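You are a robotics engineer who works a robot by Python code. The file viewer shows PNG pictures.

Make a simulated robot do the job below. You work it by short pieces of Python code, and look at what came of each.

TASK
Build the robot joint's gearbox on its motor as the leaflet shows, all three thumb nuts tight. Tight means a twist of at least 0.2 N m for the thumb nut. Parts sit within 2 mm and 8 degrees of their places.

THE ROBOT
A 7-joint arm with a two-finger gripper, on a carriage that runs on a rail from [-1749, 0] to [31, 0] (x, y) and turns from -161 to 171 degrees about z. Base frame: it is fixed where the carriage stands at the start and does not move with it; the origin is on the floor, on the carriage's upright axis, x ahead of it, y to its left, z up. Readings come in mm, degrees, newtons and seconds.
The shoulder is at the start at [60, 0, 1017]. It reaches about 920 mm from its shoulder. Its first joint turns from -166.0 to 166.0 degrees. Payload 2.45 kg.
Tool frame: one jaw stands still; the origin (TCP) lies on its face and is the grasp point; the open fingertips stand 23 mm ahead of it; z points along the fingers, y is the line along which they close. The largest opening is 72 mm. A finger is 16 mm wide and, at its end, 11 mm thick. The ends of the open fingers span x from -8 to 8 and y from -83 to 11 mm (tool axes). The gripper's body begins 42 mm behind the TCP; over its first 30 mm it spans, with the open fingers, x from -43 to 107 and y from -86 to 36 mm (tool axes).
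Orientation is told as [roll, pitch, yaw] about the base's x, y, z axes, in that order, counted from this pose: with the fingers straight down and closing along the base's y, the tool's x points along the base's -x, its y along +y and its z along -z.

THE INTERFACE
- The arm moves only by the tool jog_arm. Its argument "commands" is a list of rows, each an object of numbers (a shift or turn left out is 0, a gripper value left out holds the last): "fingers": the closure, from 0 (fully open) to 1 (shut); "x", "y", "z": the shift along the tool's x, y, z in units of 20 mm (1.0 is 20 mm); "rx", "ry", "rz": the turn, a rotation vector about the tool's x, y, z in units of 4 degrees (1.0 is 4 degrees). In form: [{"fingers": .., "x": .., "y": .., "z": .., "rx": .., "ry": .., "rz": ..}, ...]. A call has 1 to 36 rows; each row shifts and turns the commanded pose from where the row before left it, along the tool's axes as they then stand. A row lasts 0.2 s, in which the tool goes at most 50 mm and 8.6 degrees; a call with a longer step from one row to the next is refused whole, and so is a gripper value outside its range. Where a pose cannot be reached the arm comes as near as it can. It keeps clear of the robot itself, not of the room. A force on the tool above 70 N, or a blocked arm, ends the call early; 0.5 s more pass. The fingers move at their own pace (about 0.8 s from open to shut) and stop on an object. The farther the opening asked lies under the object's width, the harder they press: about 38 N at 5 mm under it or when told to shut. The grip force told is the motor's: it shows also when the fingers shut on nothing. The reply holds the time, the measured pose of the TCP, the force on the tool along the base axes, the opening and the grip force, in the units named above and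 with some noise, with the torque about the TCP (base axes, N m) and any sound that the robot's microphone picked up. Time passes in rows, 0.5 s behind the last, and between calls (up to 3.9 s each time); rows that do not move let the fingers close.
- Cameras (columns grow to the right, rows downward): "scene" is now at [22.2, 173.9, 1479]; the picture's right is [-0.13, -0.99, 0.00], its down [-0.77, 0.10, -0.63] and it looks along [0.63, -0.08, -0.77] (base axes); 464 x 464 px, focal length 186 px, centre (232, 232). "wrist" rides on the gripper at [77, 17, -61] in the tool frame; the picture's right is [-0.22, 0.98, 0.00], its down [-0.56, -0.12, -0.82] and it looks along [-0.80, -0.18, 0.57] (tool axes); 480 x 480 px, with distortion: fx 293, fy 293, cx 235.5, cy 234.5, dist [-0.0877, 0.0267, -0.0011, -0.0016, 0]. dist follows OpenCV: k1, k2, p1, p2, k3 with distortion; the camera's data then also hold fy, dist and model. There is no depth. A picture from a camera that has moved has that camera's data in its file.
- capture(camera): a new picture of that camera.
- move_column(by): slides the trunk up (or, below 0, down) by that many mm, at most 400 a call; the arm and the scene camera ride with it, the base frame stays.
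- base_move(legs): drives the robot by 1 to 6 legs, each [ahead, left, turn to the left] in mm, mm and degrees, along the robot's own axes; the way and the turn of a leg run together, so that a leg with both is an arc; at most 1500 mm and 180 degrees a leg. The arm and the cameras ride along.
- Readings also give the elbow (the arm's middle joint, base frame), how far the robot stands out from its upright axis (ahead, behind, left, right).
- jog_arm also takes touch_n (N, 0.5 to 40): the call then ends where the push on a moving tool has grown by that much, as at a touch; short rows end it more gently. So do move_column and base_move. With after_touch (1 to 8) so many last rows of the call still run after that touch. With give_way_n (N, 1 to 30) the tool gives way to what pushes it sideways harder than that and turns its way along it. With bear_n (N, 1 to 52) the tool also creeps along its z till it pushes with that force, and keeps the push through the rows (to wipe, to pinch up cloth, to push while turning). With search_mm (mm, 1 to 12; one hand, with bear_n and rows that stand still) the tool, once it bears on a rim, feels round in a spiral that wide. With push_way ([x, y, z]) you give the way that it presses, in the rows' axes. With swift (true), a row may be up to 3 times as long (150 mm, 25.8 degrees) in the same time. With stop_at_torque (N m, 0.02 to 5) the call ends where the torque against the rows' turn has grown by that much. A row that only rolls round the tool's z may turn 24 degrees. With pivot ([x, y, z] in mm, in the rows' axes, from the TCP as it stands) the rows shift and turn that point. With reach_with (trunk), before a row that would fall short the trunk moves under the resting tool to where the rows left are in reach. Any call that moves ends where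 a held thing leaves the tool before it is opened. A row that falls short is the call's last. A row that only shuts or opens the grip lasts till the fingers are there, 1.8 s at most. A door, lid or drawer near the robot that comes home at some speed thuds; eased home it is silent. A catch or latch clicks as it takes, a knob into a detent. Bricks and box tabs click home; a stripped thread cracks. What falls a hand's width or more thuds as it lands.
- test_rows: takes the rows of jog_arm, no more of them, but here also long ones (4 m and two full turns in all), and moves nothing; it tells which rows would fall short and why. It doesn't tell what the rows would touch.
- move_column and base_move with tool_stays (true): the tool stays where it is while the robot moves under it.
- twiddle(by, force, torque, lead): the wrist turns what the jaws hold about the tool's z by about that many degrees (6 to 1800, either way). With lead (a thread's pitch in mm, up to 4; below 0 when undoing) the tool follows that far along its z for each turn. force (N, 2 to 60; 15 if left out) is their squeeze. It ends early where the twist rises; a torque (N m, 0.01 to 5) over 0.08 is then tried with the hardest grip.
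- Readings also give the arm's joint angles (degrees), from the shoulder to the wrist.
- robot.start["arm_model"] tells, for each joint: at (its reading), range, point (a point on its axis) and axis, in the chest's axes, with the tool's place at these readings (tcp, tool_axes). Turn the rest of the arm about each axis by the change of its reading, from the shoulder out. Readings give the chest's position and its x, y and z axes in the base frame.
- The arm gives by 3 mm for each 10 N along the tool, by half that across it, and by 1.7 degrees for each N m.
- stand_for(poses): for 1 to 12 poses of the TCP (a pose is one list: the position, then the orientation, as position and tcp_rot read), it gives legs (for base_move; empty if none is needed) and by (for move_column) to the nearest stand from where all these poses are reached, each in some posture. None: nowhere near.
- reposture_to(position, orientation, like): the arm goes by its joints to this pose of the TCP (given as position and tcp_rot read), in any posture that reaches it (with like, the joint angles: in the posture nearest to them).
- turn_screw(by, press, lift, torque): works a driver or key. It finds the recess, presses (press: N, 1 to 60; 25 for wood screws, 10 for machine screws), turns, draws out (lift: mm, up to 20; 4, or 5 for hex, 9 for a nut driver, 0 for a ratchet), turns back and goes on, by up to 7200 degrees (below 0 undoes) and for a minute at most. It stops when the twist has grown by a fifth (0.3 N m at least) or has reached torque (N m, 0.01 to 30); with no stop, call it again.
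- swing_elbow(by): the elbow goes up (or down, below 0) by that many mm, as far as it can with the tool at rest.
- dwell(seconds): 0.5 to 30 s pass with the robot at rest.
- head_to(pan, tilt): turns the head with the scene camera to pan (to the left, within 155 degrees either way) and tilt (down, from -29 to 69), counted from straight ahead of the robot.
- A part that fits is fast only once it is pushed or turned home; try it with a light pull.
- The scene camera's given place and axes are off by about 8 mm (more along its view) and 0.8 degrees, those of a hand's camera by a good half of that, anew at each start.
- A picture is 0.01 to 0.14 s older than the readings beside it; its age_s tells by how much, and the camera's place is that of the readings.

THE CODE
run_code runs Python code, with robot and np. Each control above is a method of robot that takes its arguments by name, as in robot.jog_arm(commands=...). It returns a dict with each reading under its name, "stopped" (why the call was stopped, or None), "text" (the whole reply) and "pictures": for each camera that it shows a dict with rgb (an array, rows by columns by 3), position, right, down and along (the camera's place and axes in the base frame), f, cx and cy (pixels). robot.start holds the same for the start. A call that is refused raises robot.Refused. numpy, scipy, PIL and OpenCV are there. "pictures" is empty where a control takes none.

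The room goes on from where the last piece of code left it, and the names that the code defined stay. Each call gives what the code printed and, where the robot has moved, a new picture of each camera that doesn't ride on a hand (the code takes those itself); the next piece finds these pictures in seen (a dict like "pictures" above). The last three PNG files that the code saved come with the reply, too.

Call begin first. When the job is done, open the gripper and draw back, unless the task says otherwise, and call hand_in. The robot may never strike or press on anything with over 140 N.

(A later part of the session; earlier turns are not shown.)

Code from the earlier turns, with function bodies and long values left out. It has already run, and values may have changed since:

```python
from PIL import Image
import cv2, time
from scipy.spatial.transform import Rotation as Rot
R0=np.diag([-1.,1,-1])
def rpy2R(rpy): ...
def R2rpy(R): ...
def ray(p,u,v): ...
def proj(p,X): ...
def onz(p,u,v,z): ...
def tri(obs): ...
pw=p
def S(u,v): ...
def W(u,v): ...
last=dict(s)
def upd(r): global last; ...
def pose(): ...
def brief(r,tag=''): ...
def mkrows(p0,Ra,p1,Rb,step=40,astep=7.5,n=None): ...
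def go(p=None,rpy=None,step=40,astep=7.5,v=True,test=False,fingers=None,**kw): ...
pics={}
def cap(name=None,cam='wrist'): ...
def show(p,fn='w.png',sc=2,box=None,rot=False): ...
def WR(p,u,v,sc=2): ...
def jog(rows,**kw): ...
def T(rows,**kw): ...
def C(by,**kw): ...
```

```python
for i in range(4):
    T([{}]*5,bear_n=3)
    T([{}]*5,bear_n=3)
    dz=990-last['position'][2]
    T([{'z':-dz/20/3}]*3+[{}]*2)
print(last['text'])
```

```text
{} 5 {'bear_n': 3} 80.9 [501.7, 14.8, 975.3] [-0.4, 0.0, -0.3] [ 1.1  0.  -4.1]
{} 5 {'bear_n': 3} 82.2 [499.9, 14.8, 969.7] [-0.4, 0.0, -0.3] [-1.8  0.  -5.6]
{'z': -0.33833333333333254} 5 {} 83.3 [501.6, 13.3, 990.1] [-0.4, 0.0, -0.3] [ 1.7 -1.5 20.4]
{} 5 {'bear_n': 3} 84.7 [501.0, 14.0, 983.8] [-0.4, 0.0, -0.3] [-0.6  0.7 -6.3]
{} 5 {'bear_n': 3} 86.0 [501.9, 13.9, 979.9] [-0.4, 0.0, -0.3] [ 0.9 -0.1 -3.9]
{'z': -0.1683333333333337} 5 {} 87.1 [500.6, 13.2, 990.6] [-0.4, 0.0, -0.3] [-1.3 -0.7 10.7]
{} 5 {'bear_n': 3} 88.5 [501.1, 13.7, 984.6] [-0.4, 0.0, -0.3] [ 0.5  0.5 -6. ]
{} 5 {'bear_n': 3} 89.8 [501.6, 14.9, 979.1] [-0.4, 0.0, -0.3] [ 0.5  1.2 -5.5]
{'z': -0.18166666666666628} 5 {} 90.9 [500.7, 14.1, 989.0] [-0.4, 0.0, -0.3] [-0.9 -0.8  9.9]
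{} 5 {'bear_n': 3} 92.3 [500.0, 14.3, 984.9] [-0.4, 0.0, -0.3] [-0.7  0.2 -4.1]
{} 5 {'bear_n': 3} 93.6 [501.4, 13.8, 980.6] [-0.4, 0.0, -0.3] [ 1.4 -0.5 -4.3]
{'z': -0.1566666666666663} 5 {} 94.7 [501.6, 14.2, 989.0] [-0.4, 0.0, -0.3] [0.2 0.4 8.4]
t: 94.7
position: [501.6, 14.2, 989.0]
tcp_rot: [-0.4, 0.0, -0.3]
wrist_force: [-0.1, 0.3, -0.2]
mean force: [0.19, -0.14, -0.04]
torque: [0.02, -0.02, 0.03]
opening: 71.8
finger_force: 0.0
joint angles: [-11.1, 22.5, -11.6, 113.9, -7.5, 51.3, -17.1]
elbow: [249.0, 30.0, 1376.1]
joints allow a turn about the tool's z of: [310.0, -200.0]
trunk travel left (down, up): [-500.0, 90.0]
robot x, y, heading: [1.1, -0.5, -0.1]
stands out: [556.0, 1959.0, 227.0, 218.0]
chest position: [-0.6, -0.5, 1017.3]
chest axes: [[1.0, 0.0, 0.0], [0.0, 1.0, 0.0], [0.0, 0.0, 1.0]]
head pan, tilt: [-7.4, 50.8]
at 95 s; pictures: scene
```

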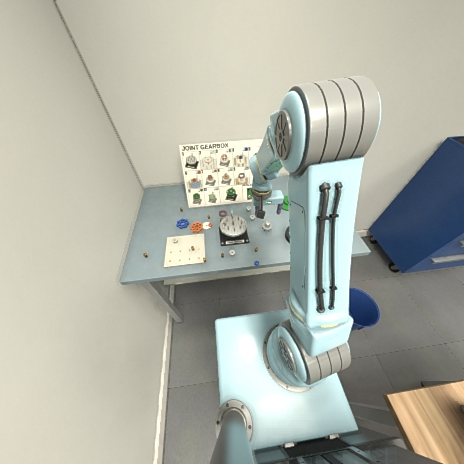

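```python
class St: pass
st=St(); st.p=np.array([501.1,14.1,989.6]); st.R=rpy2R(last['tcp_rot']); st.vp=0.05; st.vr=0.06
def resync():
    st.p,st.R=pose(); st.vp=0.5; st.vr=0.06
def apply_rows(p,R,rows):
    p=p.copy();R=R.copy()
    for q in rows:
        p=p+R@np.array([q.get('x',0),q.get('y',0),q.get('z',0)])*20
        R=R@Rot.from_rotvec(np.radians(4*np.array([q.get('rx',0),q.get('ry',0),q.get('rz',0)]))).as_matrix()
    return p,R
def extra(r):
    keys=('t:','position:','tcp_rot:','wrist_force:','torque:','opening:','finger_force:','joint angles:','elbow:','trunk travel','robot x','stands out','chest ','head pan','joints allow','mean force')
    ls=[l for l in r['text'].split('\n') if not l.startswith(keys)]
    return ' | '.join(ls)
def brief(r,tag=''):
    print(tag,'p',r.get('position'),'rot',r.get('tcp_rot'),'F',r.get('mean force',r.get('wrist_force')),'T',r.get('torque'),'op',r.get('opening'),'ff',r.get('finger_force'),extra(r))
def jog(rows,free=True,**kw):
    r=upd(robot.jog_arm(commands=rows,**kw))
    p1,R1=apply_rows(st.p,st.R,rows)
    pm,Rm=pose()
    if r['stopped'] or 'bear_n' in kw or 'give_way_n' in kw or 'pivot' in kw:
        resync(); return r
    dp=np.linalg.norm(p1-st.p); dr=np.degrees(Rot.from_matrix(st.R.T@R1).magnitude())
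    st.p,st.R=p1,R1
    if free and np.linalg.norm(r['wrist_force'])<4:
        if np.linalg.norm(pm-p1)>4:
            print('  (tracker off by',pm-p1,')'); resync(); return r
        if dp>1.2:
            st.vp+=0.005+1e-5*dp**2*0.3; k=st.vp/(st.vp+0.4); st.p=st.p+k*(pm-st.p); st.vp*=1-k
        if dr>0.7:
            st.vr+=0.001; k=st.vr/(st.vr+0.05); e=Rot.from_matrix(st.R.T@Rm).as_rotvec(); st.R=st.R@Rot.from_rotvec(k*e).as_matrix(); st.vr*=1-k
    return r
def go(p=None,rpy=None,step=30,astep=7.5,v=True,test=False,fingers=None,settle=2,free=True,**kw):
    p0,Ra=st.p,st.R
    p1=p0 if p is None else np.array([p0[i] if p[i] is None else p[i] for i in range(3)],float)
    Rb=Ra if rpy is None else (rpy2R(rpy) if np.ndim(rpy)==1 else rpy)
    rows=mkrows(p0,Ra,p1,Rb,step,astep)
    if test:
        r=robot.test_rows(commands=rows[:36]); print(r['text']); return r
    if fingers is not None: rows[0]['fingers']=fingers
    rows+=[{} for _ in range(settle)]
    for i in range(0,len(rows),36):
        r=jog(rows[i:i+36],free=free and i+36>=len(rows),**kw)
        if r['stopped']: break
    if v or r['stopped'] or extra(r): brief(r)
    return r
def Rz(a): 
    a=np.radians(a); return np.array([[np.cos(a),-np.sin(a),0],[np.sin(a),np.cos(a),0],[0,0,1]])
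M0=np.array([565,100,0.])
for yaw in [0,45,90,135,180]:
    go(M0-Rz(yaw)@[30,-7,0]+[0,0,965],[0,0,yaw]); cap(f'm{yaw}'); print(last['joint angles'])
def sheet(names,fn='w.png',box=(0,0,480,330),sc=1.5,cols=2,rot=True):
    ims=[]
    for n in names:
        im=Image.fromarray((pics[n] if isinstance(n,str) else n)['rgb']).crop(box)
        im=im.resize((int(im.width*sc),int(im.height*sc)),Image.LANCZOS)
        ims.append(im.rotate(180) if rot else im)
    w,h=ims[0].size; rows=(len(ims)+cols-1)//cols
    S_=Image.new('RGB',(w*cols,h*rows))
    for i,im in enumerate(ims): S_.paste(im,((i%cols)*w,(i//cols)*h))
    S_.save(fn)
sheet(['m0','m45','m90','m180'])
```

```text
p [534.6, 105.9, 966.0] rot [0.2, -0.1, 0.1] F [0.15, 0.32, -0.06] T [0.0, -0.01, 0.01] op 71.8 ff 0.1 
[-19.6, 29.6, -9.4, 106.3, -6.8, 51.9, -7.3]
 p [538.1, 83.8, 965.7] rot [0.2, 0.2, 45.4] F [0.26, -0.37, 0.07] T [-0.02, 0.01, -0.04] op 71.8 ff 0.0 
[-8.0, 29.4, 2.7, 106.3, -15.4, 51.9, -47.6]
 p [558.5, 70.2, 964.1] rot [-0.1, -0.1, 89.9] F [-0.17, -0.05, 0.02] T [0.0, 0.0, 0.01] op 71.8 ff 0.1 
[2.1, 31.7, 14.0, 102.9, -24.4, 54.1, -87.4]
 p [580.4, 73.7, 964.4] rot [-0.2, -0.1, 134.9] F [0.28, -0.1, 0.08] T [-0.04, -0.01, -0.02] op 71.8 ff 0.0 
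[8.9, 36.0, 24.8, 97.7, -34.0, 58.8, -127.1]
 p [594.8, 93.4, 965.4] rot [-0.1, -0.1, 179.9] F [-0.06, 0.0, 0.16] T [-0.05, -0.03, -0.02] op 71.8 ff 0.0 
[12.4, 40.1, 34.3, 93.6, -43.6, 64.0, -166.1]
at 104 s; pictures: scene, w.png
```

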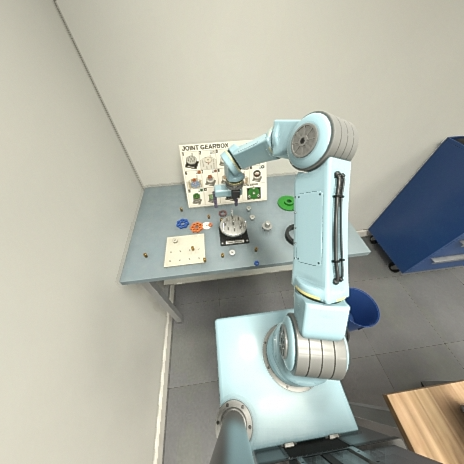

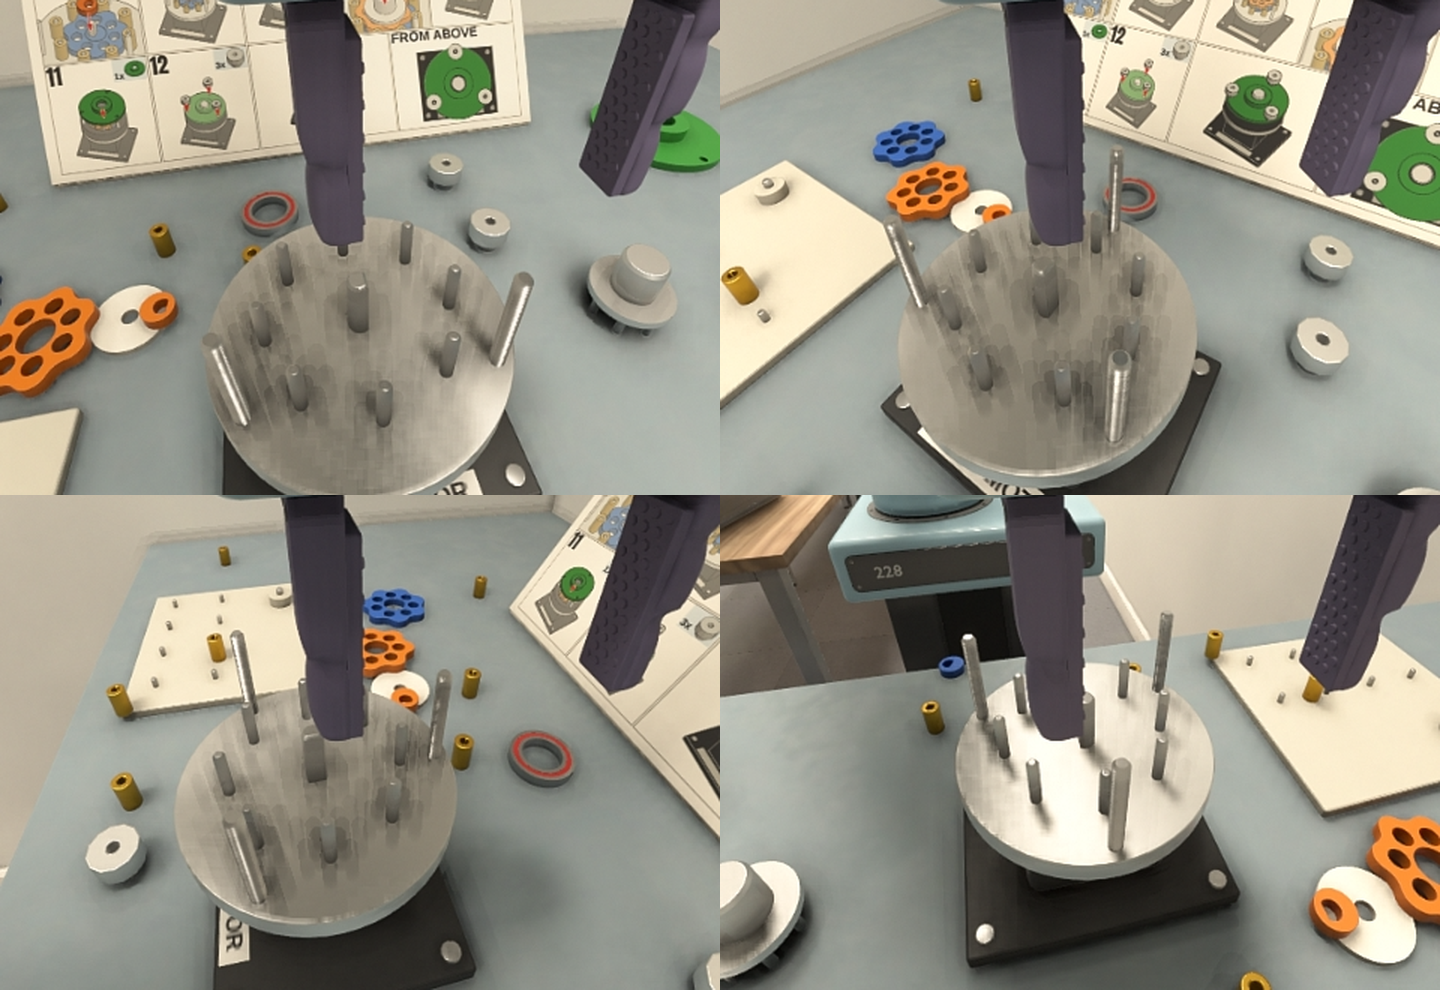

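```python
M0=np.array([570,98,0.])
for yaw in [-45,-90,-135]:
    if yaw==-45: go([540,100,975],[0,0,70])
    go(M0-Rz(yaw)@[32,-7,0]+[0,0,965],[0,0,yaw]); cap(f'm{yaw}'); print(last['joint angles'])
D0=np.array([625,270,0.])
for yaw in [-135,-90,-45,0,45,90,135]:
    go(D0-Rz(yaw)@[35,-7,0]+[0,0,930 if yaw!=-135 else 965],[0,0,yaw]); cap(f'd{yaw}'); print(last['joint angles'])
sheet(['m-45','m-90','m-135','d-135'],'w0.png')
sheet(['d-90','d0','d90','d135'],'w1.png')
```

```text
p [539.0, 100.3, 975.6] rot [-0.2, -0.4, 70.0] F [0.03, -0.21, -0.08] T [-0.01, 0.01, -0.01] op 71.8 ff 0.0 
 p [551.7, 125.8, 966.5] rot [0.0, -0.1, -45.1] F [0.26, -0.11, 0.11] T [-0.03, 0.01, 0.02] op 71.8 ff 0.0 
[-28.6, 32.9, -20.0, 101.7, -0.4, 55.8, 31.9]
 p [576.3, 129.6, 966.5] rot [-0.1, 0.0, -90.0] F [0.22, 0.34, 0.01] T [0.04, 0.01, 0.01] op 71.8 ff 0.0 
[-35.3, 38.3, -32.0, 95.8, 7.5, 62.1, 67.3]
 p [597.2, 115.4, 964.7] rot [-0.3, -0.1, -135.0] F [0.16, -0.12, -0.03] T [-0.01, 0.02, 0.01] op 71.8 ff 0.0 
[-40.1, 44.5, -45.4, 91.8, 16.5, 69.7, 99.8]
 p [654.1, 289.9, 965.9] rot [-0.3, -0.2, -135.0] F [0.29, -0.11, 0.34] T [-0.04, -0.03, -0.03] op 71.8 ff 0.1 
[-43.8, 58.8, -43.3, 58.6, 11.2, 89.5, 115.0]
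 p [631.6, 306.0, 930.8] rot [-0.1, 0.2, -89.9] F [-0.13, 0.05, 0.16] T [0.0, 0.01, -0.02] op 71.8 ff 0.0 
[-42.7, 55.8, -31.0, 66.1, 6.5, 77.0, 79.4]
 p [605.3, 298.3, 930.9] rot [0.1, 0.2, -44.9] F [-0.32, -0.31, 0.15] T [0.02, -0.04, 0.01] op 71.8 ff 0.0 
[-39.0, 49.8, -19.1, 74.5, -1.5, 68.6, 43.2]
 p [589.2, 278.8, 931.2] rot [0.1, 0.1, 0.2] F [0.07, 0.33, 0.09] T [0.02, -0.03, -0.02] op 71.8 ff 0.2 
[-31.8, 45.5, -7.1, 81.2, -10.7, 63.0, 5.9]
 p [595.9, 249.8, 930.1] rot [0.0, 0.4, 45.2] F [0.16, -0.05, 0.2] T [-0.01, 0.04, -0.01] op 71.8 ff 0.1 
[-22.3, 44.6, 4.6, 82.9, -20.8, 62.0, -33.9]
 p [618.7, 234.7, 930.6] rot [-0.1, 0.0, 90.2] F [0.03, -0.45, 0.18] T [-0.02, -0.02, 0.0] op 71.8 ff 0.1 
[-14.1, 47.1, 15.3, 79.4, -31.2, 64.7, -75.3]
 p [645.5, 241.4, 930.3] rot [-0.2, 0.2, 134.9] F [-0.22, 0.1, 0.59] T [0.01, 0.04, 0.0] op 71.8 ff 0.1 
[-10.0, 52.1, 24.0, 71.2, -41.5, 71.8, -118.6]
at 127 s; pictures: scene, w0.png, w1.png
```

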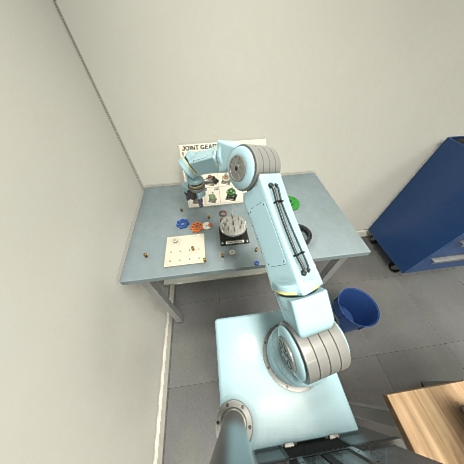

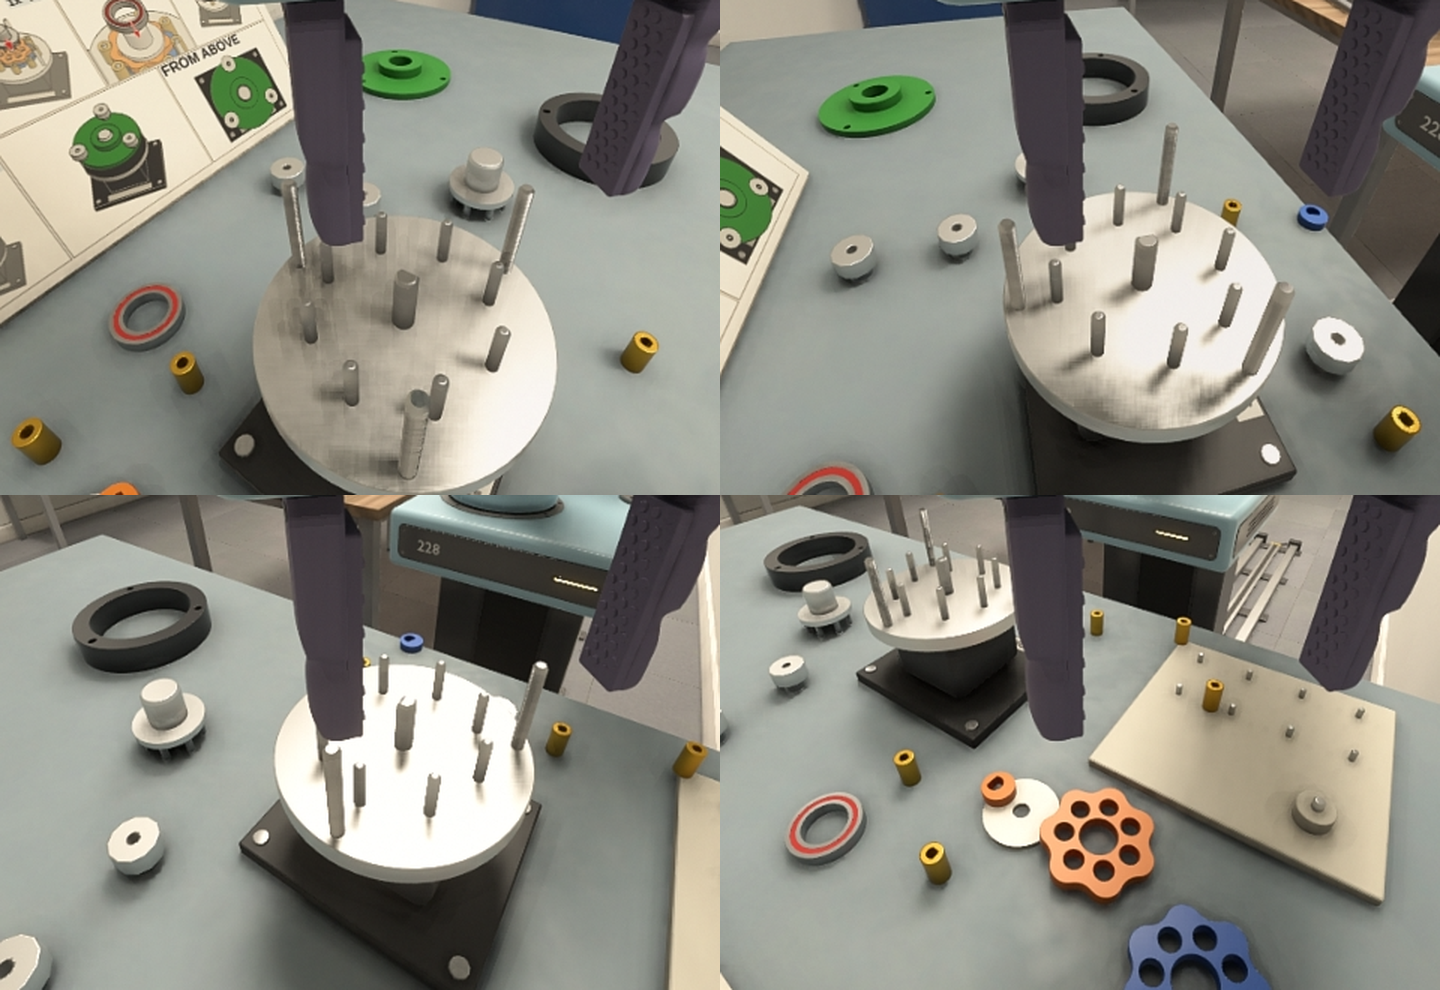

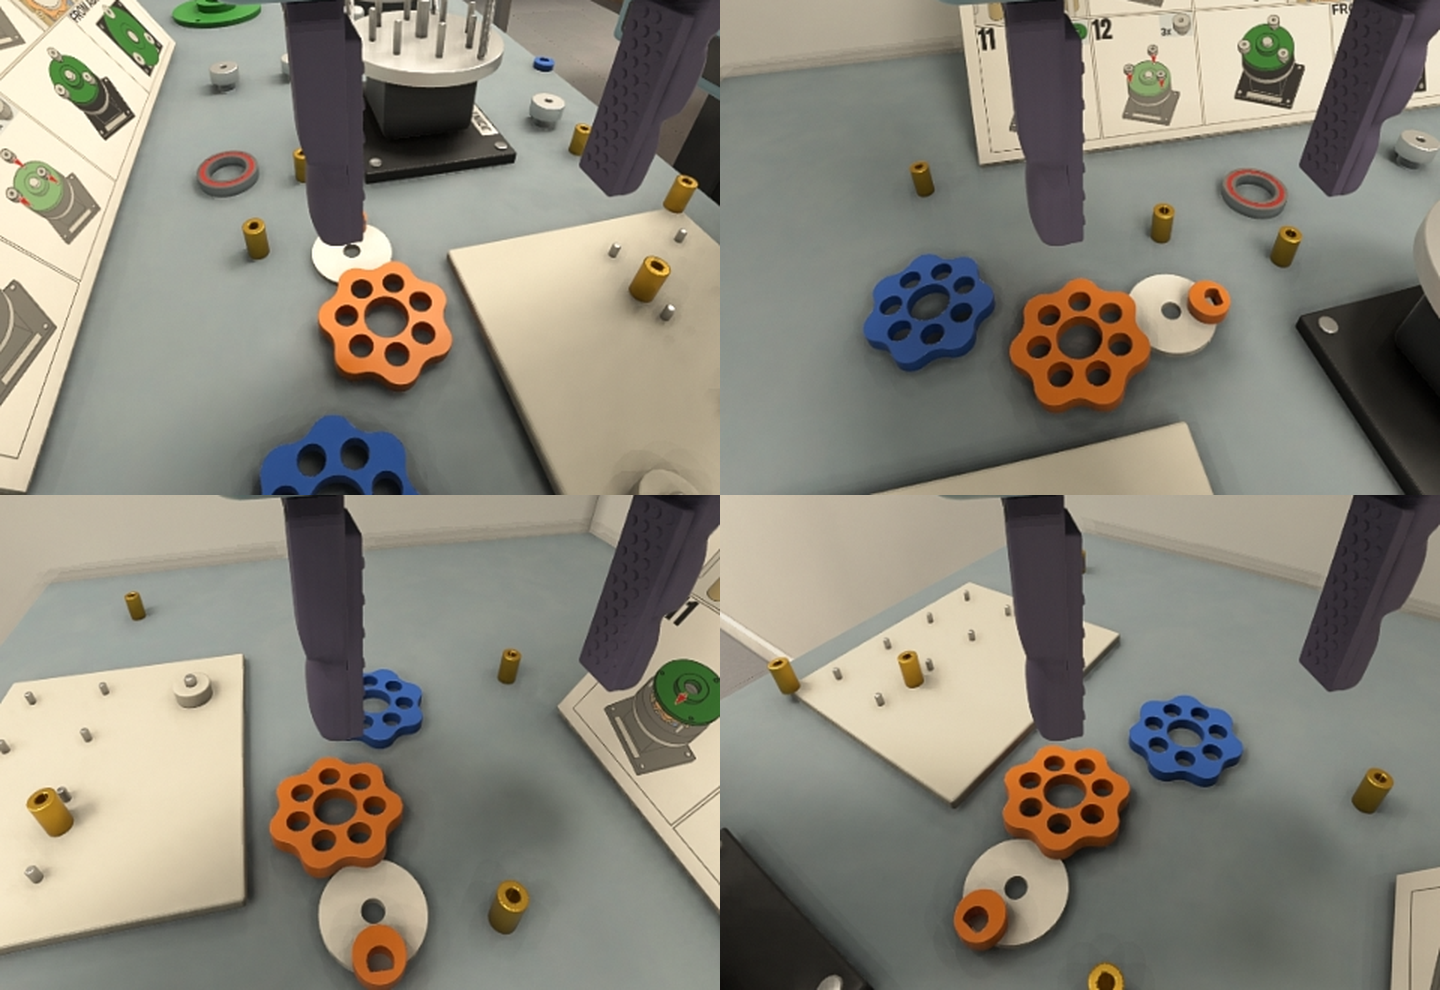

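```python
from scipy.optimize import least_squares
from scipy.ndimage import map_coordinates, gaussian_filter
HE=np.zeros(6)
def cor(p,he=None):
    he=HE if he is None else he
    Rc=np.stack([p['right'],p['down'],p['along']],1)
    U,_,Vt=np.linalg.svd(Rc); Rc=U@Vt
    q=dict(p); q['position']=np.array(p['position'])+Rc@he[:3]
    R2=Rc@Rot.from_rotvec(np.radians(he[3:6])).as_matrix()
    q['right'],q['down'],q['along']=R2.T
    if len(he)>6: q['f']=p['f']*(1+he[6]); q['fy']=p['fy']*(1+he[6])
    return q
# mask of the open gripper in the wrist picture
gm=np.zeros((480,480),np.uint8)
cv2.fillPoly(gm,[np.array([(232,160),(282,160),(296,330),(232,330)]),np.array([(50,195),(100,195),(100,230),(55,345),(0,345),(0,280)]),np.array([(0,335),(340,320),(385,479),(0,479)])],1)
def rect(p,o,a,b,nx,ny,res,mask=True,he=None):
    q=cor(p,he)
    ii,jj=np.meshgrid(np.arange(nx),np.arange(ny))
    X=o+ii.reshape(-1,1)*res*a+jj.reshape(-1,1)*res*b
    uv=proj(q,X); D=X-q['position']; z=D@q['along']; rr=np.hypot(D@q['right'],D@q['down'])/np.maximum(z,1e-3)
    ok=(z>10)&(rr<1.35)&(uv[:,0]>1)&(uv[:,0]<478)&(uv[:,1]>1)&(uv[:,1]<478)
    uv[~ok]=-10
    mx=uv[:,0].reshape(ny,nx).astype(np.float32);my=uv[:,1].reshape(ny,nx).astype(np.float32)
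    im=cv2.remap(p['rgb'],mx,my,cv2.INTER_CUBIC)
    ok=ok.reshape(ny,nx)
    if mask: ok&=cv2.remap(gm,mx,my,cv2.INTER_NEAREST)==0
    return im,ok
Lo=np.array([878,310,1080.]);La=np.array([0,-1,0.]);Lb=np.array([786-878,0,794-1078.]);Lb/=np.linalg.norm(Lb)
names=['l0','la0','la1','la2','lb0','lb1','lb2','lc0','lc1','t0','t1','t2','m0','m45','m-45','m90','d0','d45','d-45','d-90','d90','m-90']
sift=cv2.SIFT_create(contrastThreshold=0.02)
F={}
res=0.6
for n in names:
    im,ok=rect(pics[n],Lo,La,Lb,730,510,res)
    g=cv2.cvtColor(im,cv2.COLOR_RGB2GRAY); m=cv2.erode(ok.astype(np.uint8),np.ones((15,15)))
    k,d=sift.detectAndCompute(g,m); F[n]=(np.array([a.pt for a in k]),d)
pairs=[]
for i,a in enumerate(names):
    for b in names[i+1:]:
        if len(F[a][0])<10 or len(F[b][0])<10: continue
        ms=cv2.BFMatcher().knnMatch(F[a][1],F[b][1],k=2)
        ms=[m for m,n_ in ms if m.distance<0.75*n_.distance and np.linalg.norm(F[a][0][m.queryIdx]-F[b][0][m.trainIdx])<50]
        if len(ms)<12: continue
        A=F[a][0][[m.queryIdx for m in ms]];B=F[b][0][[m.trainIdx for m in ms]]
        H,inl=cv2.findHomography(A,B,cv2.RANSAC,1.5)
        if H is None or inl.sum()<12: continue
        inl=inl[:,0]>0; idx=np.where(inl)[0]; idx=idx[np.random.permutation(len(idx))[:40]]
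        def back(n,P): return proj(cor(pics[n]),Lo+P[:,:1]*res*La+P[:,1:]*res*Lb)
        pairs.append((a,b,back(a,A[idx]),back(b,B[idx])))
print(len(pairs),sum(len(q[2]) for q in pairs))
Kw=np.array([[293.,0,235.5],[0,293.,234.5],[0,0,1]]);Dw=np.array(pw['dist'])
def und(uv): return cv2.undistortPointsIter(np.array(uv,float).reshape(-1,1,2),Kw,Dw,None,None,(3,50,1e-9))[:,0]
pairs2=[(a,b,und(A),B,und(B),A) for a,b,A,B in pairs]
def resL(x):
    he=x[:6]; n=np.array([-1,x[7],x[8]]); n=n/np.linalg.norm(n); o=np.array([x[6],100,930.]); out=[]
    Cq={k:cor(pics[k],he) for k in names}
    for a,b,xa,B,xb,A in pairs2:
        q=Cq[a]; d=q['along']+xa[:,:1]*q['right']+xa[:,1:]*q['down']; X=q['position']+d*(((o-q['position'])@n)/(d@n))[:,None]
        q=Cq[b]; d=q['along']+xb[:,:1]*q['right']+xb[:,1:]*q['down']; Y=q['position']+d*(((o-q['position'])@n)/(d@n))[:,None]
        Z=(X+Y)/2
        out+= [(proj(Cq[a],Z)-A).ravel(),(proj(Cq[b],Z)-B).ravel()]
    return np.concatenate(out)
x0=np.r_[np.zeros(6),830,0,0.32]
sol=least_squares(resL,x0,loss='soft_l1',f_scale=0.3)
print(sol.x,np.sqrt(np.mean(resL(x0)**2)),np.sqrt(np.mean(sol.fun**2)),np.median(abs(sol.fun)))
print(np.sqrt(np.diag(np.linalg.inv(sol.jac.T@sol.jac)))*0.2)
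```

```text
134 4626
[ -1.47  -0.22  -6.05   0.17  -0.17   0.28 827.69   0.     0.57] 4.653050045891343 0.644657751805885 0.4292433540526588
[0.03 0.03 0.01 0.   0.   0.   0.02 0.   0.  ]
at 127 s; pictures: none, as the robot has not moved
```

```python
HE=sol.x[:6].copy(); PL=sol.x[6:].copy()
def leaf_tracks():
    n=np.array([-1,PL[1],PL[2]]); n/=np.linalg.norm(n); o=np.array([PL[0],100,930.])
    La=np.cross([0,0,1.],n); La/=np.linalg.norm(La); 
    if La[1]>0: La=-La
    Lb=np.cross(n,La); 
    if Lb[2]>0: Lb=-Lb
    Lo=o-La*215-Lb*190; res=0.5
    I={}
    for k in names:
        im,ok=rect(pics[k],Lo,La,Lb,900,740,res); g=cv2.cvtColor(im,cv2.COLOR_RGB2GRAY).astype(np.float32)
        I[k]=(cv2.GaussianBlur(g,(0,0),1.5),ok)
    # reference mosaic by closest view
    tr=[]
    h=22
    for cy in range(60,700,36):
        for cx in range(40,870,36):
            X=Lo+cx*res*La+cy*res*Lb
            vs=[k for k in names if I[k][1][cy-h-8:cy+h+8,cx-h-8:cx+h+8].all()]
            if len(vs)<3: continue
            sc=[]
            for k in vs:
                u=proj(cor(pics[k]),[X,X+La,X+Lb]); sc.append(np.linalg.svd(u[1:]-u[0])[1].min())
            ref=vs[int(np.argmax(sc))]; Tm=I[ref][0][cy-h:cy+h,cx-h:cx+h]
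            gy,gx=np.gradient(Tm); ev=np.linalg.eigvalsh(np.array([[np.mean(gx*gx),np.mean(gx*gy)],[np.mean(gx*gy),np.mean(gy*gy)]]))
            if ev[0]<12: continue
            ob=[(ref,proj(cor(pics[ref]),X)[0])]
            for k,s_ in zip(vs,sc):
                if k==ref or s_<0.6: continue
                Wm=np.array([[1,0,8],[0,1,8]],np.float32)
                try: cc,Wm=cv2.findTransformECC(Tm,I[k][0][cy-h-8:cy+h+8,cx-h-8:cx+h+8],Wm,cv2.MOTION_TRANSLATION,(3,50,1e-5),None,1)
                except Exception: continue
                if cc<0.9: continue
                ob.append((k,proj(cor(pics[k]),X+(Wm[0,2]-8)*res*La+(Wm[1,2]-8)*res*Lb)[0]))
            if len(ob)>=3: tr.append((X,ob))
    return tr,(Lo,La,Lb),I
tr,LF,I=leaf_tracks(); print(len(tr),sum(len(o) for X,o in tr))
def build(tr):
    V={}
    for j,(X,ob) in enumerate(tr):
        for k,uv in ob: V.setdefault(k,[]).append((j,uv))
    return {k:(np.array([a for a,b in v]),np.array([b for a,b in v]),und([b for a,b in v])) for k,v in V.items()}
def resT(he,V,N,dv=None,ret=False):
    A=np.zeros((N,3,3));b=np.zeros((N,3));Cq={}
    for k,(j,uv,xy) in V.items():
        h_=he.copy()
        if dv is not None and k in dv: h_[:6]+=dv[k]
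        q=Cq[k]=cor(pics[k],h_); xy=xy/(1+he[6]) if len(he)>6 else xy
        d=q['along']+xy[:,:1]*q['right']+xy[:,1:]*q['down']; d/=np.linalg.norm(d,axis=1)[:,None]
        w=1/np.sum((X0[j]-q['position'])**2,1)
        M=(np.eye(3)-d[:,:,None]*d[:,None,:])*w[:,None,None]; A[j]+=M; b[j]+=M@q['position']
    X=np.linalg.solve(A,b[:,:,None])[:,:,0]
    out={k:proj(Cq[k],X[j])-uv for k,(j,uv,xy) in V.items()}
    if ret: return out,X
    return np.concatenate([o.ravel() for o in out.values()])
V=build(tr); X0=np.array([X for X,o in tr])
sol=least_squares(resT,HE,args=(V,len(tr)),loss='soft_l1',f_scale=0.3)
print(sol.x,np.sqrt(np.mean(sol.fun**2)),np.median(abs(sol.fun)))
o,X=resT(sol.x,V,len(tr),ret=True)
for k in o: print(k,len(o[k]),o[k].mean(0),o[k].std(0))
```

```text
178 835
[-1.27 -1.37 -5.68  0.08 -0.27  0.26] 0.70719151409116 0.48824780375593946
lc1 90 [ 0.24 -0.71] [0.43 0.49]
la0 60 [0.14 0.17] [0.3  0.51]
la1 72 [0.6 0.2] [0.23 0.27]
la2 50 [-1.6  -0.46] [0.49 0.27]
lb0 73 [0.41 0.6 ] [0.68 0.23]
lb1 86 [0.39 0.15] [0.34 0.5 ]
m0 69 [-0.5   0.68] [0.5  0.28]
lb2 55 [-0.01 -0.03] [0.44 0.31]
m-45 56 [-0.78 -0.24] [0.38 0.36]
d-45 31 [0.88 0.9 ] [0.41 0.18]
lc0 36 [-0.71 -0.4 ] [0.54 0.39]
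l0 55 [-0.21 -1.12] [0.21 0.32]
t1 20 [-0.88  0.2 ] [0.45 0.12]
t0 21 [0.68 0.54] [0.26 0.29]
m45 23 [0.14 0.42] [0.27 0.12]
d45 7 [ 1.07 -0.11] [0.16 0.17]
d0 19 [ 0.83 -0.25] [0.12 0.2 ]
d-90 4 [1.98 0.85] [0.32 0.07]
t2 4 [0.5  0.24] [0.03 0.13]
m-90 3 [ 0.42 -0.69] [0.01 0.1 ]
d90 1 [0.5  0.48] [0. 0.]
at 127 s; pictures: none, as the robot has not moved
```

```python
HE=sol.x[:6].copy()
go([600,270,900],[0,0,0])
def track_xy(p,ref,c=(632,275),z=801,half=45,res=0.25):
    n=int(2*half/res); o=np.array([c[0]-half,c[1]-half,z])
    def g(pp):
        q=dict(ref); q['rgb']=pp['rgb']
        im,ok=rect(q,o,np.array([1.,0,0]),np.array([0,1.,0]),n,n,res)
        a=im.astype(np.float32); return cv2.GaussianBlur((a[...,0]-a[...,2])/(a.sum(2)+30)*100,(0,0),2),ok
    a,ok=g(ref);b,_=g(p)
    Wm=np.eye(2,3,dtype=np.float32)
    cc,Wm=cv2.findTransformECC(a,b,Wm,cv2.MOTION_TRANSLATION,(3,100,1e-6),cv2.erode(ok.astype(np.uint8),np.ones((31,31))),1)
    return -Wm[:,2]*res
ref=cap(); p00=np.array(last['position']); c00=st.p.copy(); cum=np.zeros(3)
show(ref,'w.png',rot=True)
for d in [(0,0),(0,0.5),(0,0.5),(0,0.5),(0,0.5),(0,0.5),(0,-0.5),(0,-0.5),(0,-0.5),(0,-0.5),(0,-0.5),(0,3),(0,-3),(0,3),(0,-3),(0,3),(0,-3),(0.3,0),(0.3,0),(0.3,0),(0.3,0),(0.3,0)]:
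    cum+=[d[0],d[1],0]
    r=upd(robot.jog_arm(commands=[{'x':-d[0]/20,'y':d[1]/20},{},{}]))
    p=cap(); print('cmd',cum[:2],'read',np.array(r['position'])-p00,'cam',p['position']-ref['position'],'img',track_xy(p,ref))
st.p=st.p+cum
```

```text
p [599.3, 270.8, 900.3] rot [0.1, 0.0, -0.3] F [0.15, 0.17, 0.07] T [0.01, 0.02, 0.03] op 71.8 ff 0.1 
cmd [0. 0.] read [-0.1  0.1 -0.1] cam [-1.1  1.   0.2] img [-0.3   0.25]
cmd [0.  0.5] read [-0.1  0.1 -0.1] cam [-1.   1.   0.2] img [-0.24  0.22]
cmd [0. 1.] read [1.3 0.2 0. ] cam [-1.2  1.6  0. ] img [-0.19  1.24]
cmd [0.  1.5] read [1.3 0.2 0. ] cam [-1.2  1.6  0. ] img [-0.12  1.26]
cmd [0. 2.] read [1.5 1.  0.1] cam [-1.8  2.9 -1.2] img [-0.06  2.27]
cmd [0.  2.5] read [1.5 1.  0.1] cam [-1.8  2.8 -1.2] img [-0.01  2.26]
cmd [0. 2.] read [1.5 1.  0.1] cam [-1.8  2.8 -1.2] img [0.   2.28]
cmd [0.  1.5] read [1.5 1.  0.1] cam [-1.8  2.8 -1.2] img [0.01 2.27]
cmd [0. 1.] read [ 0.  -0.6 -0.3] cam [-0.5  0.8  0.5] img [-0.07  1.2 ]
cmd [0.  0.5] read [ 0.  -0.6 -0.3] cam [-0.5  0.8  0.5] img [-0.13  1.22]
cmd [0. 0.] read [ 0.4 -2.  -1.1] cam [-2.8 -0.4  0.1] img [-0.22  0.14]
cmd [0. 3.] read [1.1 1.3 1. ] cam [ 0.   3.1 -0.6] img [-0.05  3.19]
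cmd [0. 0.] read [-0.1 -0.9 -1.5] cam [-0.9  1.1 -1.2] img [-0.14  0.23]
cmd [0. 3.] read [ 1.5  2.  -0.2] cam [-0.6  3.2  0. ] img [-0.08  3.2 ]
cmd [0. 0.] read [ 0.7 -0.6 -0.3] cam [-1.8  0.8  0.2] img [-0.49  0.69]
cmd [0. 3.] read [ 0.1  1.8 -0.6] cam [-0.8  2.8 -1. ] img [-0.25  3.29]
cmd [0. 0.] read [-0.1 -1.3 -0.3] cam [-1.1  0.1 -1.3] img [-0.31  0.25]
cmd [0.3 0. ] read [-0.2 -1.2 -0.3] cam [-1.2  0.2 -1.4] img [-0.49  0.21]
cmd [0.6 0. ] read [ 1.4 -1.3 -0.6] cam [ 0.   0.5 -0.7] img [ 0.47 -0.02]
cmd [0.9 0. ] read [ 1.4 -1.2 -0.6] cam [ 0.   0.5 -0.7] img [0.52 0.08]
cmd [1.2 0. ] read [ 1.4 -1.2 -0.6] cam [ 0.   0.6 -0.7] img [0.51 0.1 ]
cmd [1.5 0. ] read [ 2.3 -2.2 -0.8] cam [ 0.8 -0.6 -0.5] img [ 1.51 -0.12]
at 147 s; pictures: scene, w.png
```

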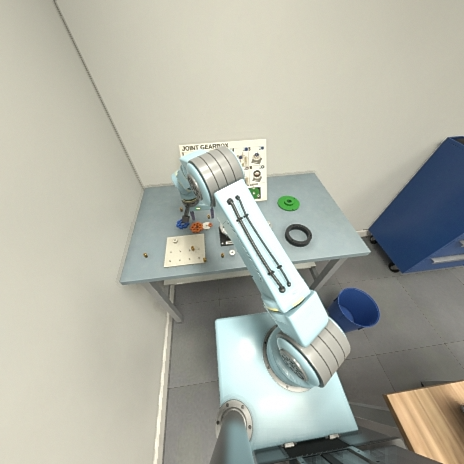

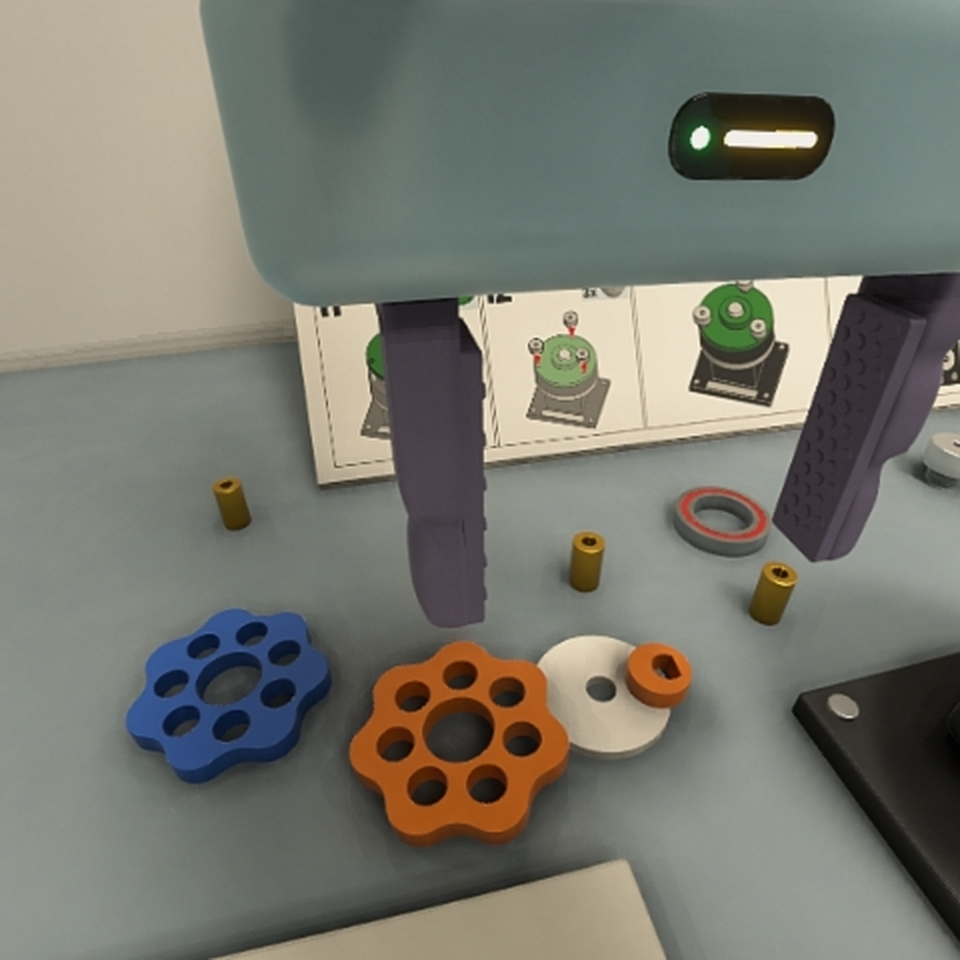

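```python
Rc0=np.stack([pw['right'],pw['down'],pw['along']],1); Rtc0=R0.T@Rc0
for k,p in pics.items():
    Rc=np.stack([p['right'],p['down'],p['along']],1)
    Rt=Rot.from_matrix(Rc@Rtc0.T).as_matrix()
    print(k,R2rpy(Rt),p['rot'],Rt.T@(p['position']-p['tcp']))
```

```text
l0 [  0.11 -29.7    0.03] [  0.1 -29.8   0.2] [ 76.72  15.68 -62.84]
la0 [ -0.14 -29.99  -0.39] [ -0.2 -30.1  -0.2] [ 78.01  14.98 -62.14]
la1 [ -0.08 -30.06   0.2 ] [  0.  -30.2   0.1] [ 75.78  14.55 -61.44]
la2 [ -0.03 -29.55   0.11] [  0.  -29.7   0.3] [ 77.22  16.56 -61.84]
lb0 [ -0.09 -30.18  -0.47] [ -0.1 -30.1  -0.3] [ 76.4   15.22 -60.87]
lb1 [  0.39 -30.    -0.59] [  0.4 -30.1  -0.6] [ 76.06  16.13 -62.28]
lb2 [ -0.14 -29.98   0.12] [ -0.2 -30.    0.1] [ 76.38  15.35 -61.88]
lc0 [  0.01 -12.01   0.33] [  0.1 -12.    0.5] [ 76.99  16.12 -62.99]
lc1 [  0.12 -10.03  -0.12] [  0.1 -10.    0. ] [ 76.25  16.84 -61.69]
t0 [-0.05 29.92 -0.01] [ 0.1 29.7  0.1] [ 76.7   16.64 -61.1 ]
t1 [-0.19 30.47  0.05] [-0.1 30.4  0. ] [ 78.31  17.53 -62.58]
t2 [-0.35 29.82 -0.28] [-0.2 29.8  0. ] [ 77.78  16.84 -62.02]
t3 [-0.26 25.18 -0.09] [-0.2 25.   0.1] [ 77.09  16.56 -61.74]
t4 [ 0.14 25.11 -0.04] [ 0.2 25.   0.1] [ 77.45  17.42 -63.39]
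t5 [ 0.09 25.25 -0.  ] [ 0.3 25.   0.1] [ 76.85  17.   -62.13]
m0 [0.07 0.07 0.06] [ 0.2 -0.1  0.1] [ 77.85  17.96 -60.39]
m45 [ 0.09  0.24 45.27] [ 0.2  0.2 45.4] [ 77.11  16.86 -61.05]
m90 [-0.27  0.02 89.86] [-0.1 -0.1 89.9] [ 78.17  18.31 -62.96]
m135 [ -0.23  -0.12 134.83] [ -0.2  -0.1 134.9] [ 77.41  16.21 -62.33]
m180 [ -0.22   0.02 179.87] [ -0.1  -0.1 179.9] [ 76.96  18.58 -61.15]
m-45 [  0.03  -0.01 -45.03] [  0.   -0.1 -45.1] [ 75.94  17.53 -62.21]
m-90 [ -0.15   0.18 -90.05] [ -0.1   0.  -90. ] [ 76.71  18.57 -62.01]
m-135 [  -0.4    -0.05 -135.07] [  -0.3   -0.1 -135. ] [ 77.25  17.5  -63.  ]
d-135 [  -0.37   -0.06 -135.06] [  -0.3   -0.2 -135. ] [ 78.37  17.69 -61.6 ]
d-90 [ -0.17   0.29 -89.81] [ -0.1   0.2 -89.9] [ 74.55  17.58 -59.97]
d-45 [ -0.05   0.35 -44.98] [  0.1   0.2 -44.9] [ 76.6   17.23 -61.25]
d0 [-0.07  0.21  0.07] [0.1 0.1 0.2] [ 75.22  14.31 -62.54]
d45 [ 0.    0.41 45.03] [ 0.   0.4 45.2] [ 77.1   15.6  -63.65]
d90 [-0.15  0.09 90.05] [-0.1  0.  90.2] [ 78.48  17.11 -62.42]
d135 [ -0.15   0.06 134.78] [ -0.2   0.2 134.9] [ 78.13  17.86 -63.36]
at 147 s; pictures: none, as the robot has not moved
```

```python
def imshift(p,ref,box):
    a=cv2.GaussianBlur(cv2.cvtColor(ref['rgb'],cv2.COLOR_RGB2GRAY).astype(np.float32),(0,0),1)[box[1]:box[3],box[0]:box[2]]
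    b=cv2.GaussianBlur(cv2.cvtColor(p['rgb'],cv2.COLOR_RGB2GRAY).astype(np.float32),(0,0),1)[box[1]-8:box[3]+8,box[0]-8:box[2]+8]
    Wm=np.array([[1,0,8],[0,1,8]],np.float32)
    cc,Wm=cv2.findTransformECC(a,b,Wm,cv2.MOTION_TRANSLATION,(3,100,1e-6),None,1); return Wm[:,2]-8
def camrpy(p):
    Rc=np.stack([p['right'],p['down'],p['along']],1); return R2rpy(Rot.from_matrix(Rc@Rtc0.T).as_matrix())
upd(robot.dwell(seconds=1))
ref=cap(); print(last['tcp_rot'],camrpy(ref))
for q in [{'rz':1},{'rz':-1},{'rx':1},{'rx':-1},{'ry':1},{'ry':-1},{'rz':2},{'z':-1},{'x':1},{'x':-1},{'y':1},{'y':-1}]:
    upd(robot.jog_arm(commands=[q,{}]))
    r=upd(robot.jog_arm(commands=[{k:-v for k,v in q.items()},{},{},{}]))
    p=cap(); print(q,r['position'],r['tcp_rot'],camrpy(p),'far',imshift(p,ref,(110,255,220,300)),'near',imshift(p,ref,(190,55,310,150)),r['joint angles'])
```

```text
[0.1, 0.0, -0.2] [ 0.08  0.11 -0.27]
{'rz': 1} [601.4, 270.1, 899.2] [0.1, 0.0, 0.1] [ 0.05  0.12 -0.07] far [-0.34  0.09] near [-0.05  0.88] [-30.9, 48.7, -7.6, 80.7, -8.5, 59.5, 5.2]
{'rz': -1} [601.5, 269.9, 899.1] [0.1, 0.0, 0.0] [ 0.02  0.11 -0.03] far [-0.28 -0.01] near [0.26 0.7 ] [-30.8, 48.8, -7.6, 80.7, -8.5, 59.5, 5.2]
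{'rx': 1} [600.3, 269.6, 900.4] [0.2, -0.1, -0.1] [ 0.05  0.08 -0.15] far [0.02 0.16] near [-0.03  0.95] [-30.9, 48.7, -7.5, 80.8, -8.5, 59.4, 5.4]
{'rx': -1} [600.4, 269.1, 900.6] [0.1, 0.1, -0.1] [ 0.    0.18 -0.13] far [0.07 0.58] near [0.37 1.26] [-30.7, 48.8, -7.4, 80.7, -8.6, 59.7, 5.2]
{'ry': 1} [600.7, 270.4, 900.5] [0.0, 0.0, -0.1] [-0.07  0.27 -0.14] far [ 0.17 -0.06] near [0.43 1.05] [-30.9, 48.8, -7.5, 80.6, -8.8, 59.9, 5.3]
{'ry': -1} [601.5, 269.3, 900.8] [0.0, 0.0, -0.1] [-0.17 -0.1  -0.1 ] far [-0.17 -0.7 ] near [-0.31 -0.21] [-30.9, 48.8, -7.5, 80.6, -8.7, 59.5, 5.5]
{'rz': 2} [601.5, 269.3, 900.8] [0.1, -0.2, 0.1] [-0.03 -0.09  0.04] far [-0.8  -0.84] near [ 0.07 -0.41] [-30.8, 48.8, -7.4, 80.7, -8.8, 59.5, 5.4]
{'z': -1} [600.9, 270.1, 900.4] [0.1, -0.2, 0.0] [-0.09 -0.   -0.01] far [-0.41 -0.09] near [-0.14  1.97] [-30.8, 48.6, -7.3, 80.9, -8.8, 59.4, 5.5]
{'x': 1} [601.1, 271.1, 901.0] [0.1, -0.2, 0.0] [-0.05 -0.02 -0.04] far [-0.5  -1.05] near [-0.06 -0.11] [-30.7, 48.7, -7.3, 80.7, -9.0, 59.5, 5.5]
{'x': -1} [601.7, 270.0, 900.4] [0.1, -0.2, 0.0] [-0.05 -0.03 -0.05] far [-0.49 -1.05] near [-0.15 -0.1 ] [-30.7, 48.7, -7.2, 80.7, -9.0, 59.5, 5.6]
{'y': 1} [601.1, 269.8, 900.0] [0.1, -0.2, 0.0] [-0.04  0.04  0.03] far [ 0.44 -0.55] near [1.4 0.9] [-30.6, 48.6, -7.1, 81.0, -9.0, 59.3, 5.6]
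{'y': -1} [601.3, 269.0, 900.3] [0.1, -0.2, 0.0] [-0.13 -0.02 -0.09] far [-0.02 -0.09] near [0.74 1.53] [-30.6, 48.7, -7.1, 80.9, -9.1, 59.3, 5.7]
at 167 s; pictures: scene
```

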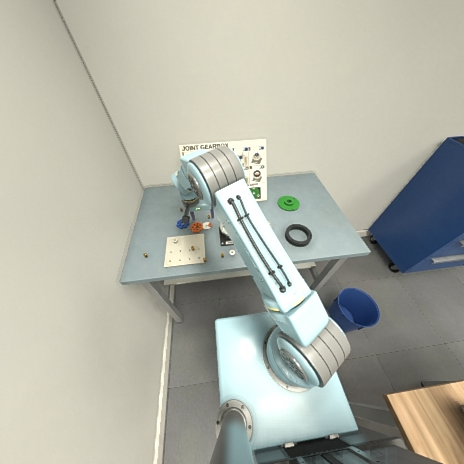

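```python
vn=list(V.keys())
def resT2(x,ret=False,sr=None):
    he=x[:6]; dv={k:np.r_[x[6+3*i:9+3*i],0,0,0] for i,k in enumerate(vn)}
    if ret: return resT(he,V,len(tr),dv,True)
    return np.r_[resT(he,V,len(tr),dv)/0.15,x[6:]/0.6]
sol=least_squares(resT2,np.r_[HE,np.zeros(3*len(vn))],loss='soft_l1',f_scale=2)
print(sol.x[:6],np.sqrt(np.diag(np.linalg.inv(sol.jac.T@sol.jac)))[:6])
o,X=resT2(sol.x,True)
for i,k in enumerate(vn): print(k,len(o[k]),o[k].mean(0),o[k].std(0),sol.x[6+3*i:9+3*i])
c=X.mean(0);U,Sg,Vt=np.linalg.svd(X-c);print(c,Vt[2],Sg[2]/np.sqrt(len(X)))
```

```text
[-1.6  -1.31 -5.54  0.15 -0.06  0.18] [0.34 0.42 0.3  0.02 0.02 0.03]
lc1 90 [ 0.   -0.01] [0.05 0.09] [ 0.35 -0.84 -0.9 ]
la0 60 [0. 0.] [0.04 0.06] [ 0.62 -0.59  1.  ]
la1 72 [-0. -0.] [0.05 0.09] [ 1.4   0.41 -0.36]
la2 50 [-0. -0.] [0.07 0.06] [-1.56 -0.06  0.89]
lb0 73 [ 0. -0.] [0.07 0.04] [0.29 0.23 0.27]
lb1 86 [0. 0.] [0.06 0.06] [ 0.89 -0.08 -0.22]
m0 69 [ 0. -0.] [0.06 0.07] [-0.89  1.25  0.52]
lb2 55 [-0.  0.] [0.05 0.06] [ 0.33 -0.46 -0.48]
m-45 56 [-0. -0.] [0.04 0.06] [-1.04 -0.32  0.92]
d-45 31 [0. 0.] [0.07 0.05] [ 0.18  0.83 -0.47]
lc0 36 [-0.01 -0.01] [0.05 0.08] [-0.79 -1.02  0.89]
l0 55 [-0. -0.] [0.06 0.07] [-0.67 -1.87  0.12]
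t1 20 [-0.01 -0.  ] [0.04 0.06] [-1.39  0.32  0.12]
t0 21 [ 0. -0.] [0.05 0.06] [ 0.38  0.39 -0.45]
m45 23 [0.01 0.01] [0.04 0.07] [ 0.09  0.69 -0.37]
d45 7 [ 0.01 -0.  ] [0.07 0.05] [ 0.66 -0.2  -0.23]
d0 19 [-0. -0.] [0.04 0.04] [ 0.51 -0.5  -0.64]
d-90 4 [-0.    0.01] [0.05 0.05] [ 0.48  1.02 -0.46]
t2 4 [-0.01  0.  ] [0.03 0.09] [-0.16  0.36 -0.22]
m-90 3 [-0.02 -0.  ] [0.02 0.03] [-0.65 -0.33  0.33]
d90 1 [0.01 0.02] [0. 0.] [0.09 0.32 0.15]
[836.21 108.92 942.94] [ 0.87  0.   -0.5 ] 0.22025813140086378
at 167 s; pictures: none, as the robot has not moved
```

```python
HE=sol.x[:6].copy()
LEAF=dict(tr=tr,X=X.copy())
DV={k:sol.x[6+3*i:9+3*i].copy() for i,k in enumerate(vn)}
def cam(p):
    "corrected camera; uses p['fix'] (true position) if known"
    if isinstance(p,str): p=pics[p]
    q=cor(p)
    if 'fix' in p: q['position']=np.array(p['fix'])
    return q
for k in DV: pics[k]['fix']=cor(pics[k],HE+np.r_[DV[k],0,0,0])['position']
def SH(k,u,v,sc,box=(0,0,480,330),off=(0,0)):
    # pixel in a rotated, scaled crop -> raw pixel
    u-=off[0];v-=off[1]
    return (cam(k),box[2]-(u+.5)/sc-.5,box[3]-(v+.5)/sc-.5)
A_=(720,0);B_=(0,495);C_=(720,495)
print('shaft top',tri([SH('m0',358,284,1.5),SH('m45',1043,266,1.5,off=A_),SH('m-90',1146,241,1.5,off=A_),SH('m-45',404,276,1.5),SH('m-135',405,703,1.5,off=B_)]))
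print('stud R',tri([SH('m0',525,277,1.5),SH('m45',1121,358,1.5,off=A_),SH('m-90',1172,126,1.5,off=A_),SH('m-45',528,188,1.5),SH('t1',1178,887,3)]))
print('stud L',tri([SH('m0',212,340,1.5),SH('m45',890,221,1.5,off=A_),SH('m-90',1284,288,1.5,off=A_),SH('m-45',419,398,1.5),SH('m-135',541,665,1.5,off=B_)]))
print('stud B',tri([SH('m45',1117,148,1.5,off=A_),SH('m-90',1007,226,1.5,off=A_),SH('m-45',289,186,1.5),SH('t1',826,490,3)]))
print('pin FR top',tri([SH('m0',386,385,1.5),SH('t4',1074,344,3),SH('t5',139,422,3),SH('t1',906,986,3)]))
print('pin FR base',tri([SH('m0',384,421,1.5),SH('t4',1038,384,3),SH('t5',190,463,3),SH('t1',873,951,3)]))
print('pin R top',tri([SH('m0',454,336,1.5),SH('t4',1150,290,3),SH('t5',273,356,3),SH('t1',1018,888,3)]))
print('screw FR',tri([SH('m0',515,475,1.5),SH('t4',1127,466,3),SH('t5',496,540,3)]))
print('screw BL',tri([SH('t1',566,620,3),SH('t2',1143,510,3),SH('d0',1328,325,1.5,off=A_)]))
print('washer',tri([SH('t1',338,559,3),SH('t2',931,465,3),SH('t4',536,233,3),SH('d0',1171,310,1.5,off=A_),SH('d90',373,910,1.5,off=B_)]))
```

```text
shaft top (array([546.31, 104.7 , 902.99]), [0.94, 0.68, 0.06, 1.06, 0.37])
stud R (array([520.62,  59.99, 923.85]), [0.48, 0.37, 0.58, 0.31, 0.54])
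stud L (array([520.39, 148.6 , 924.12]), [0.45, 0.72, 0.61, 0.5, 0.42])
stud B (array([597.4 , 104.57, 923.13]), [0.81, 0.57, 0.84, 0.96])
pin FR top (array([510.89, 104.14, 899.18]), [0.59, 0.7, 0.25, 0.35])
pin FR base (array([510.61, 104.15, 876.11]), [0.37, 0.4, 0.46, 0.32])
pin R top (array([521.18,  78.9 , 899.48]), [0.34, 0.72, 0.16, 0.47])
screw FR (array([500.66,  48.11, 811.72]), [0.44, 0.25, 0.26])
screw BL (array([592.41, 160.11, 813.25]), [0.37, 0.41, 0.18])
washer (array([621.43, 225.92, 806.81]), [0.44, 0.36, 0.53, 0.25, 0.14])
at 167 s; pictures: none, as the robot has not moved
```

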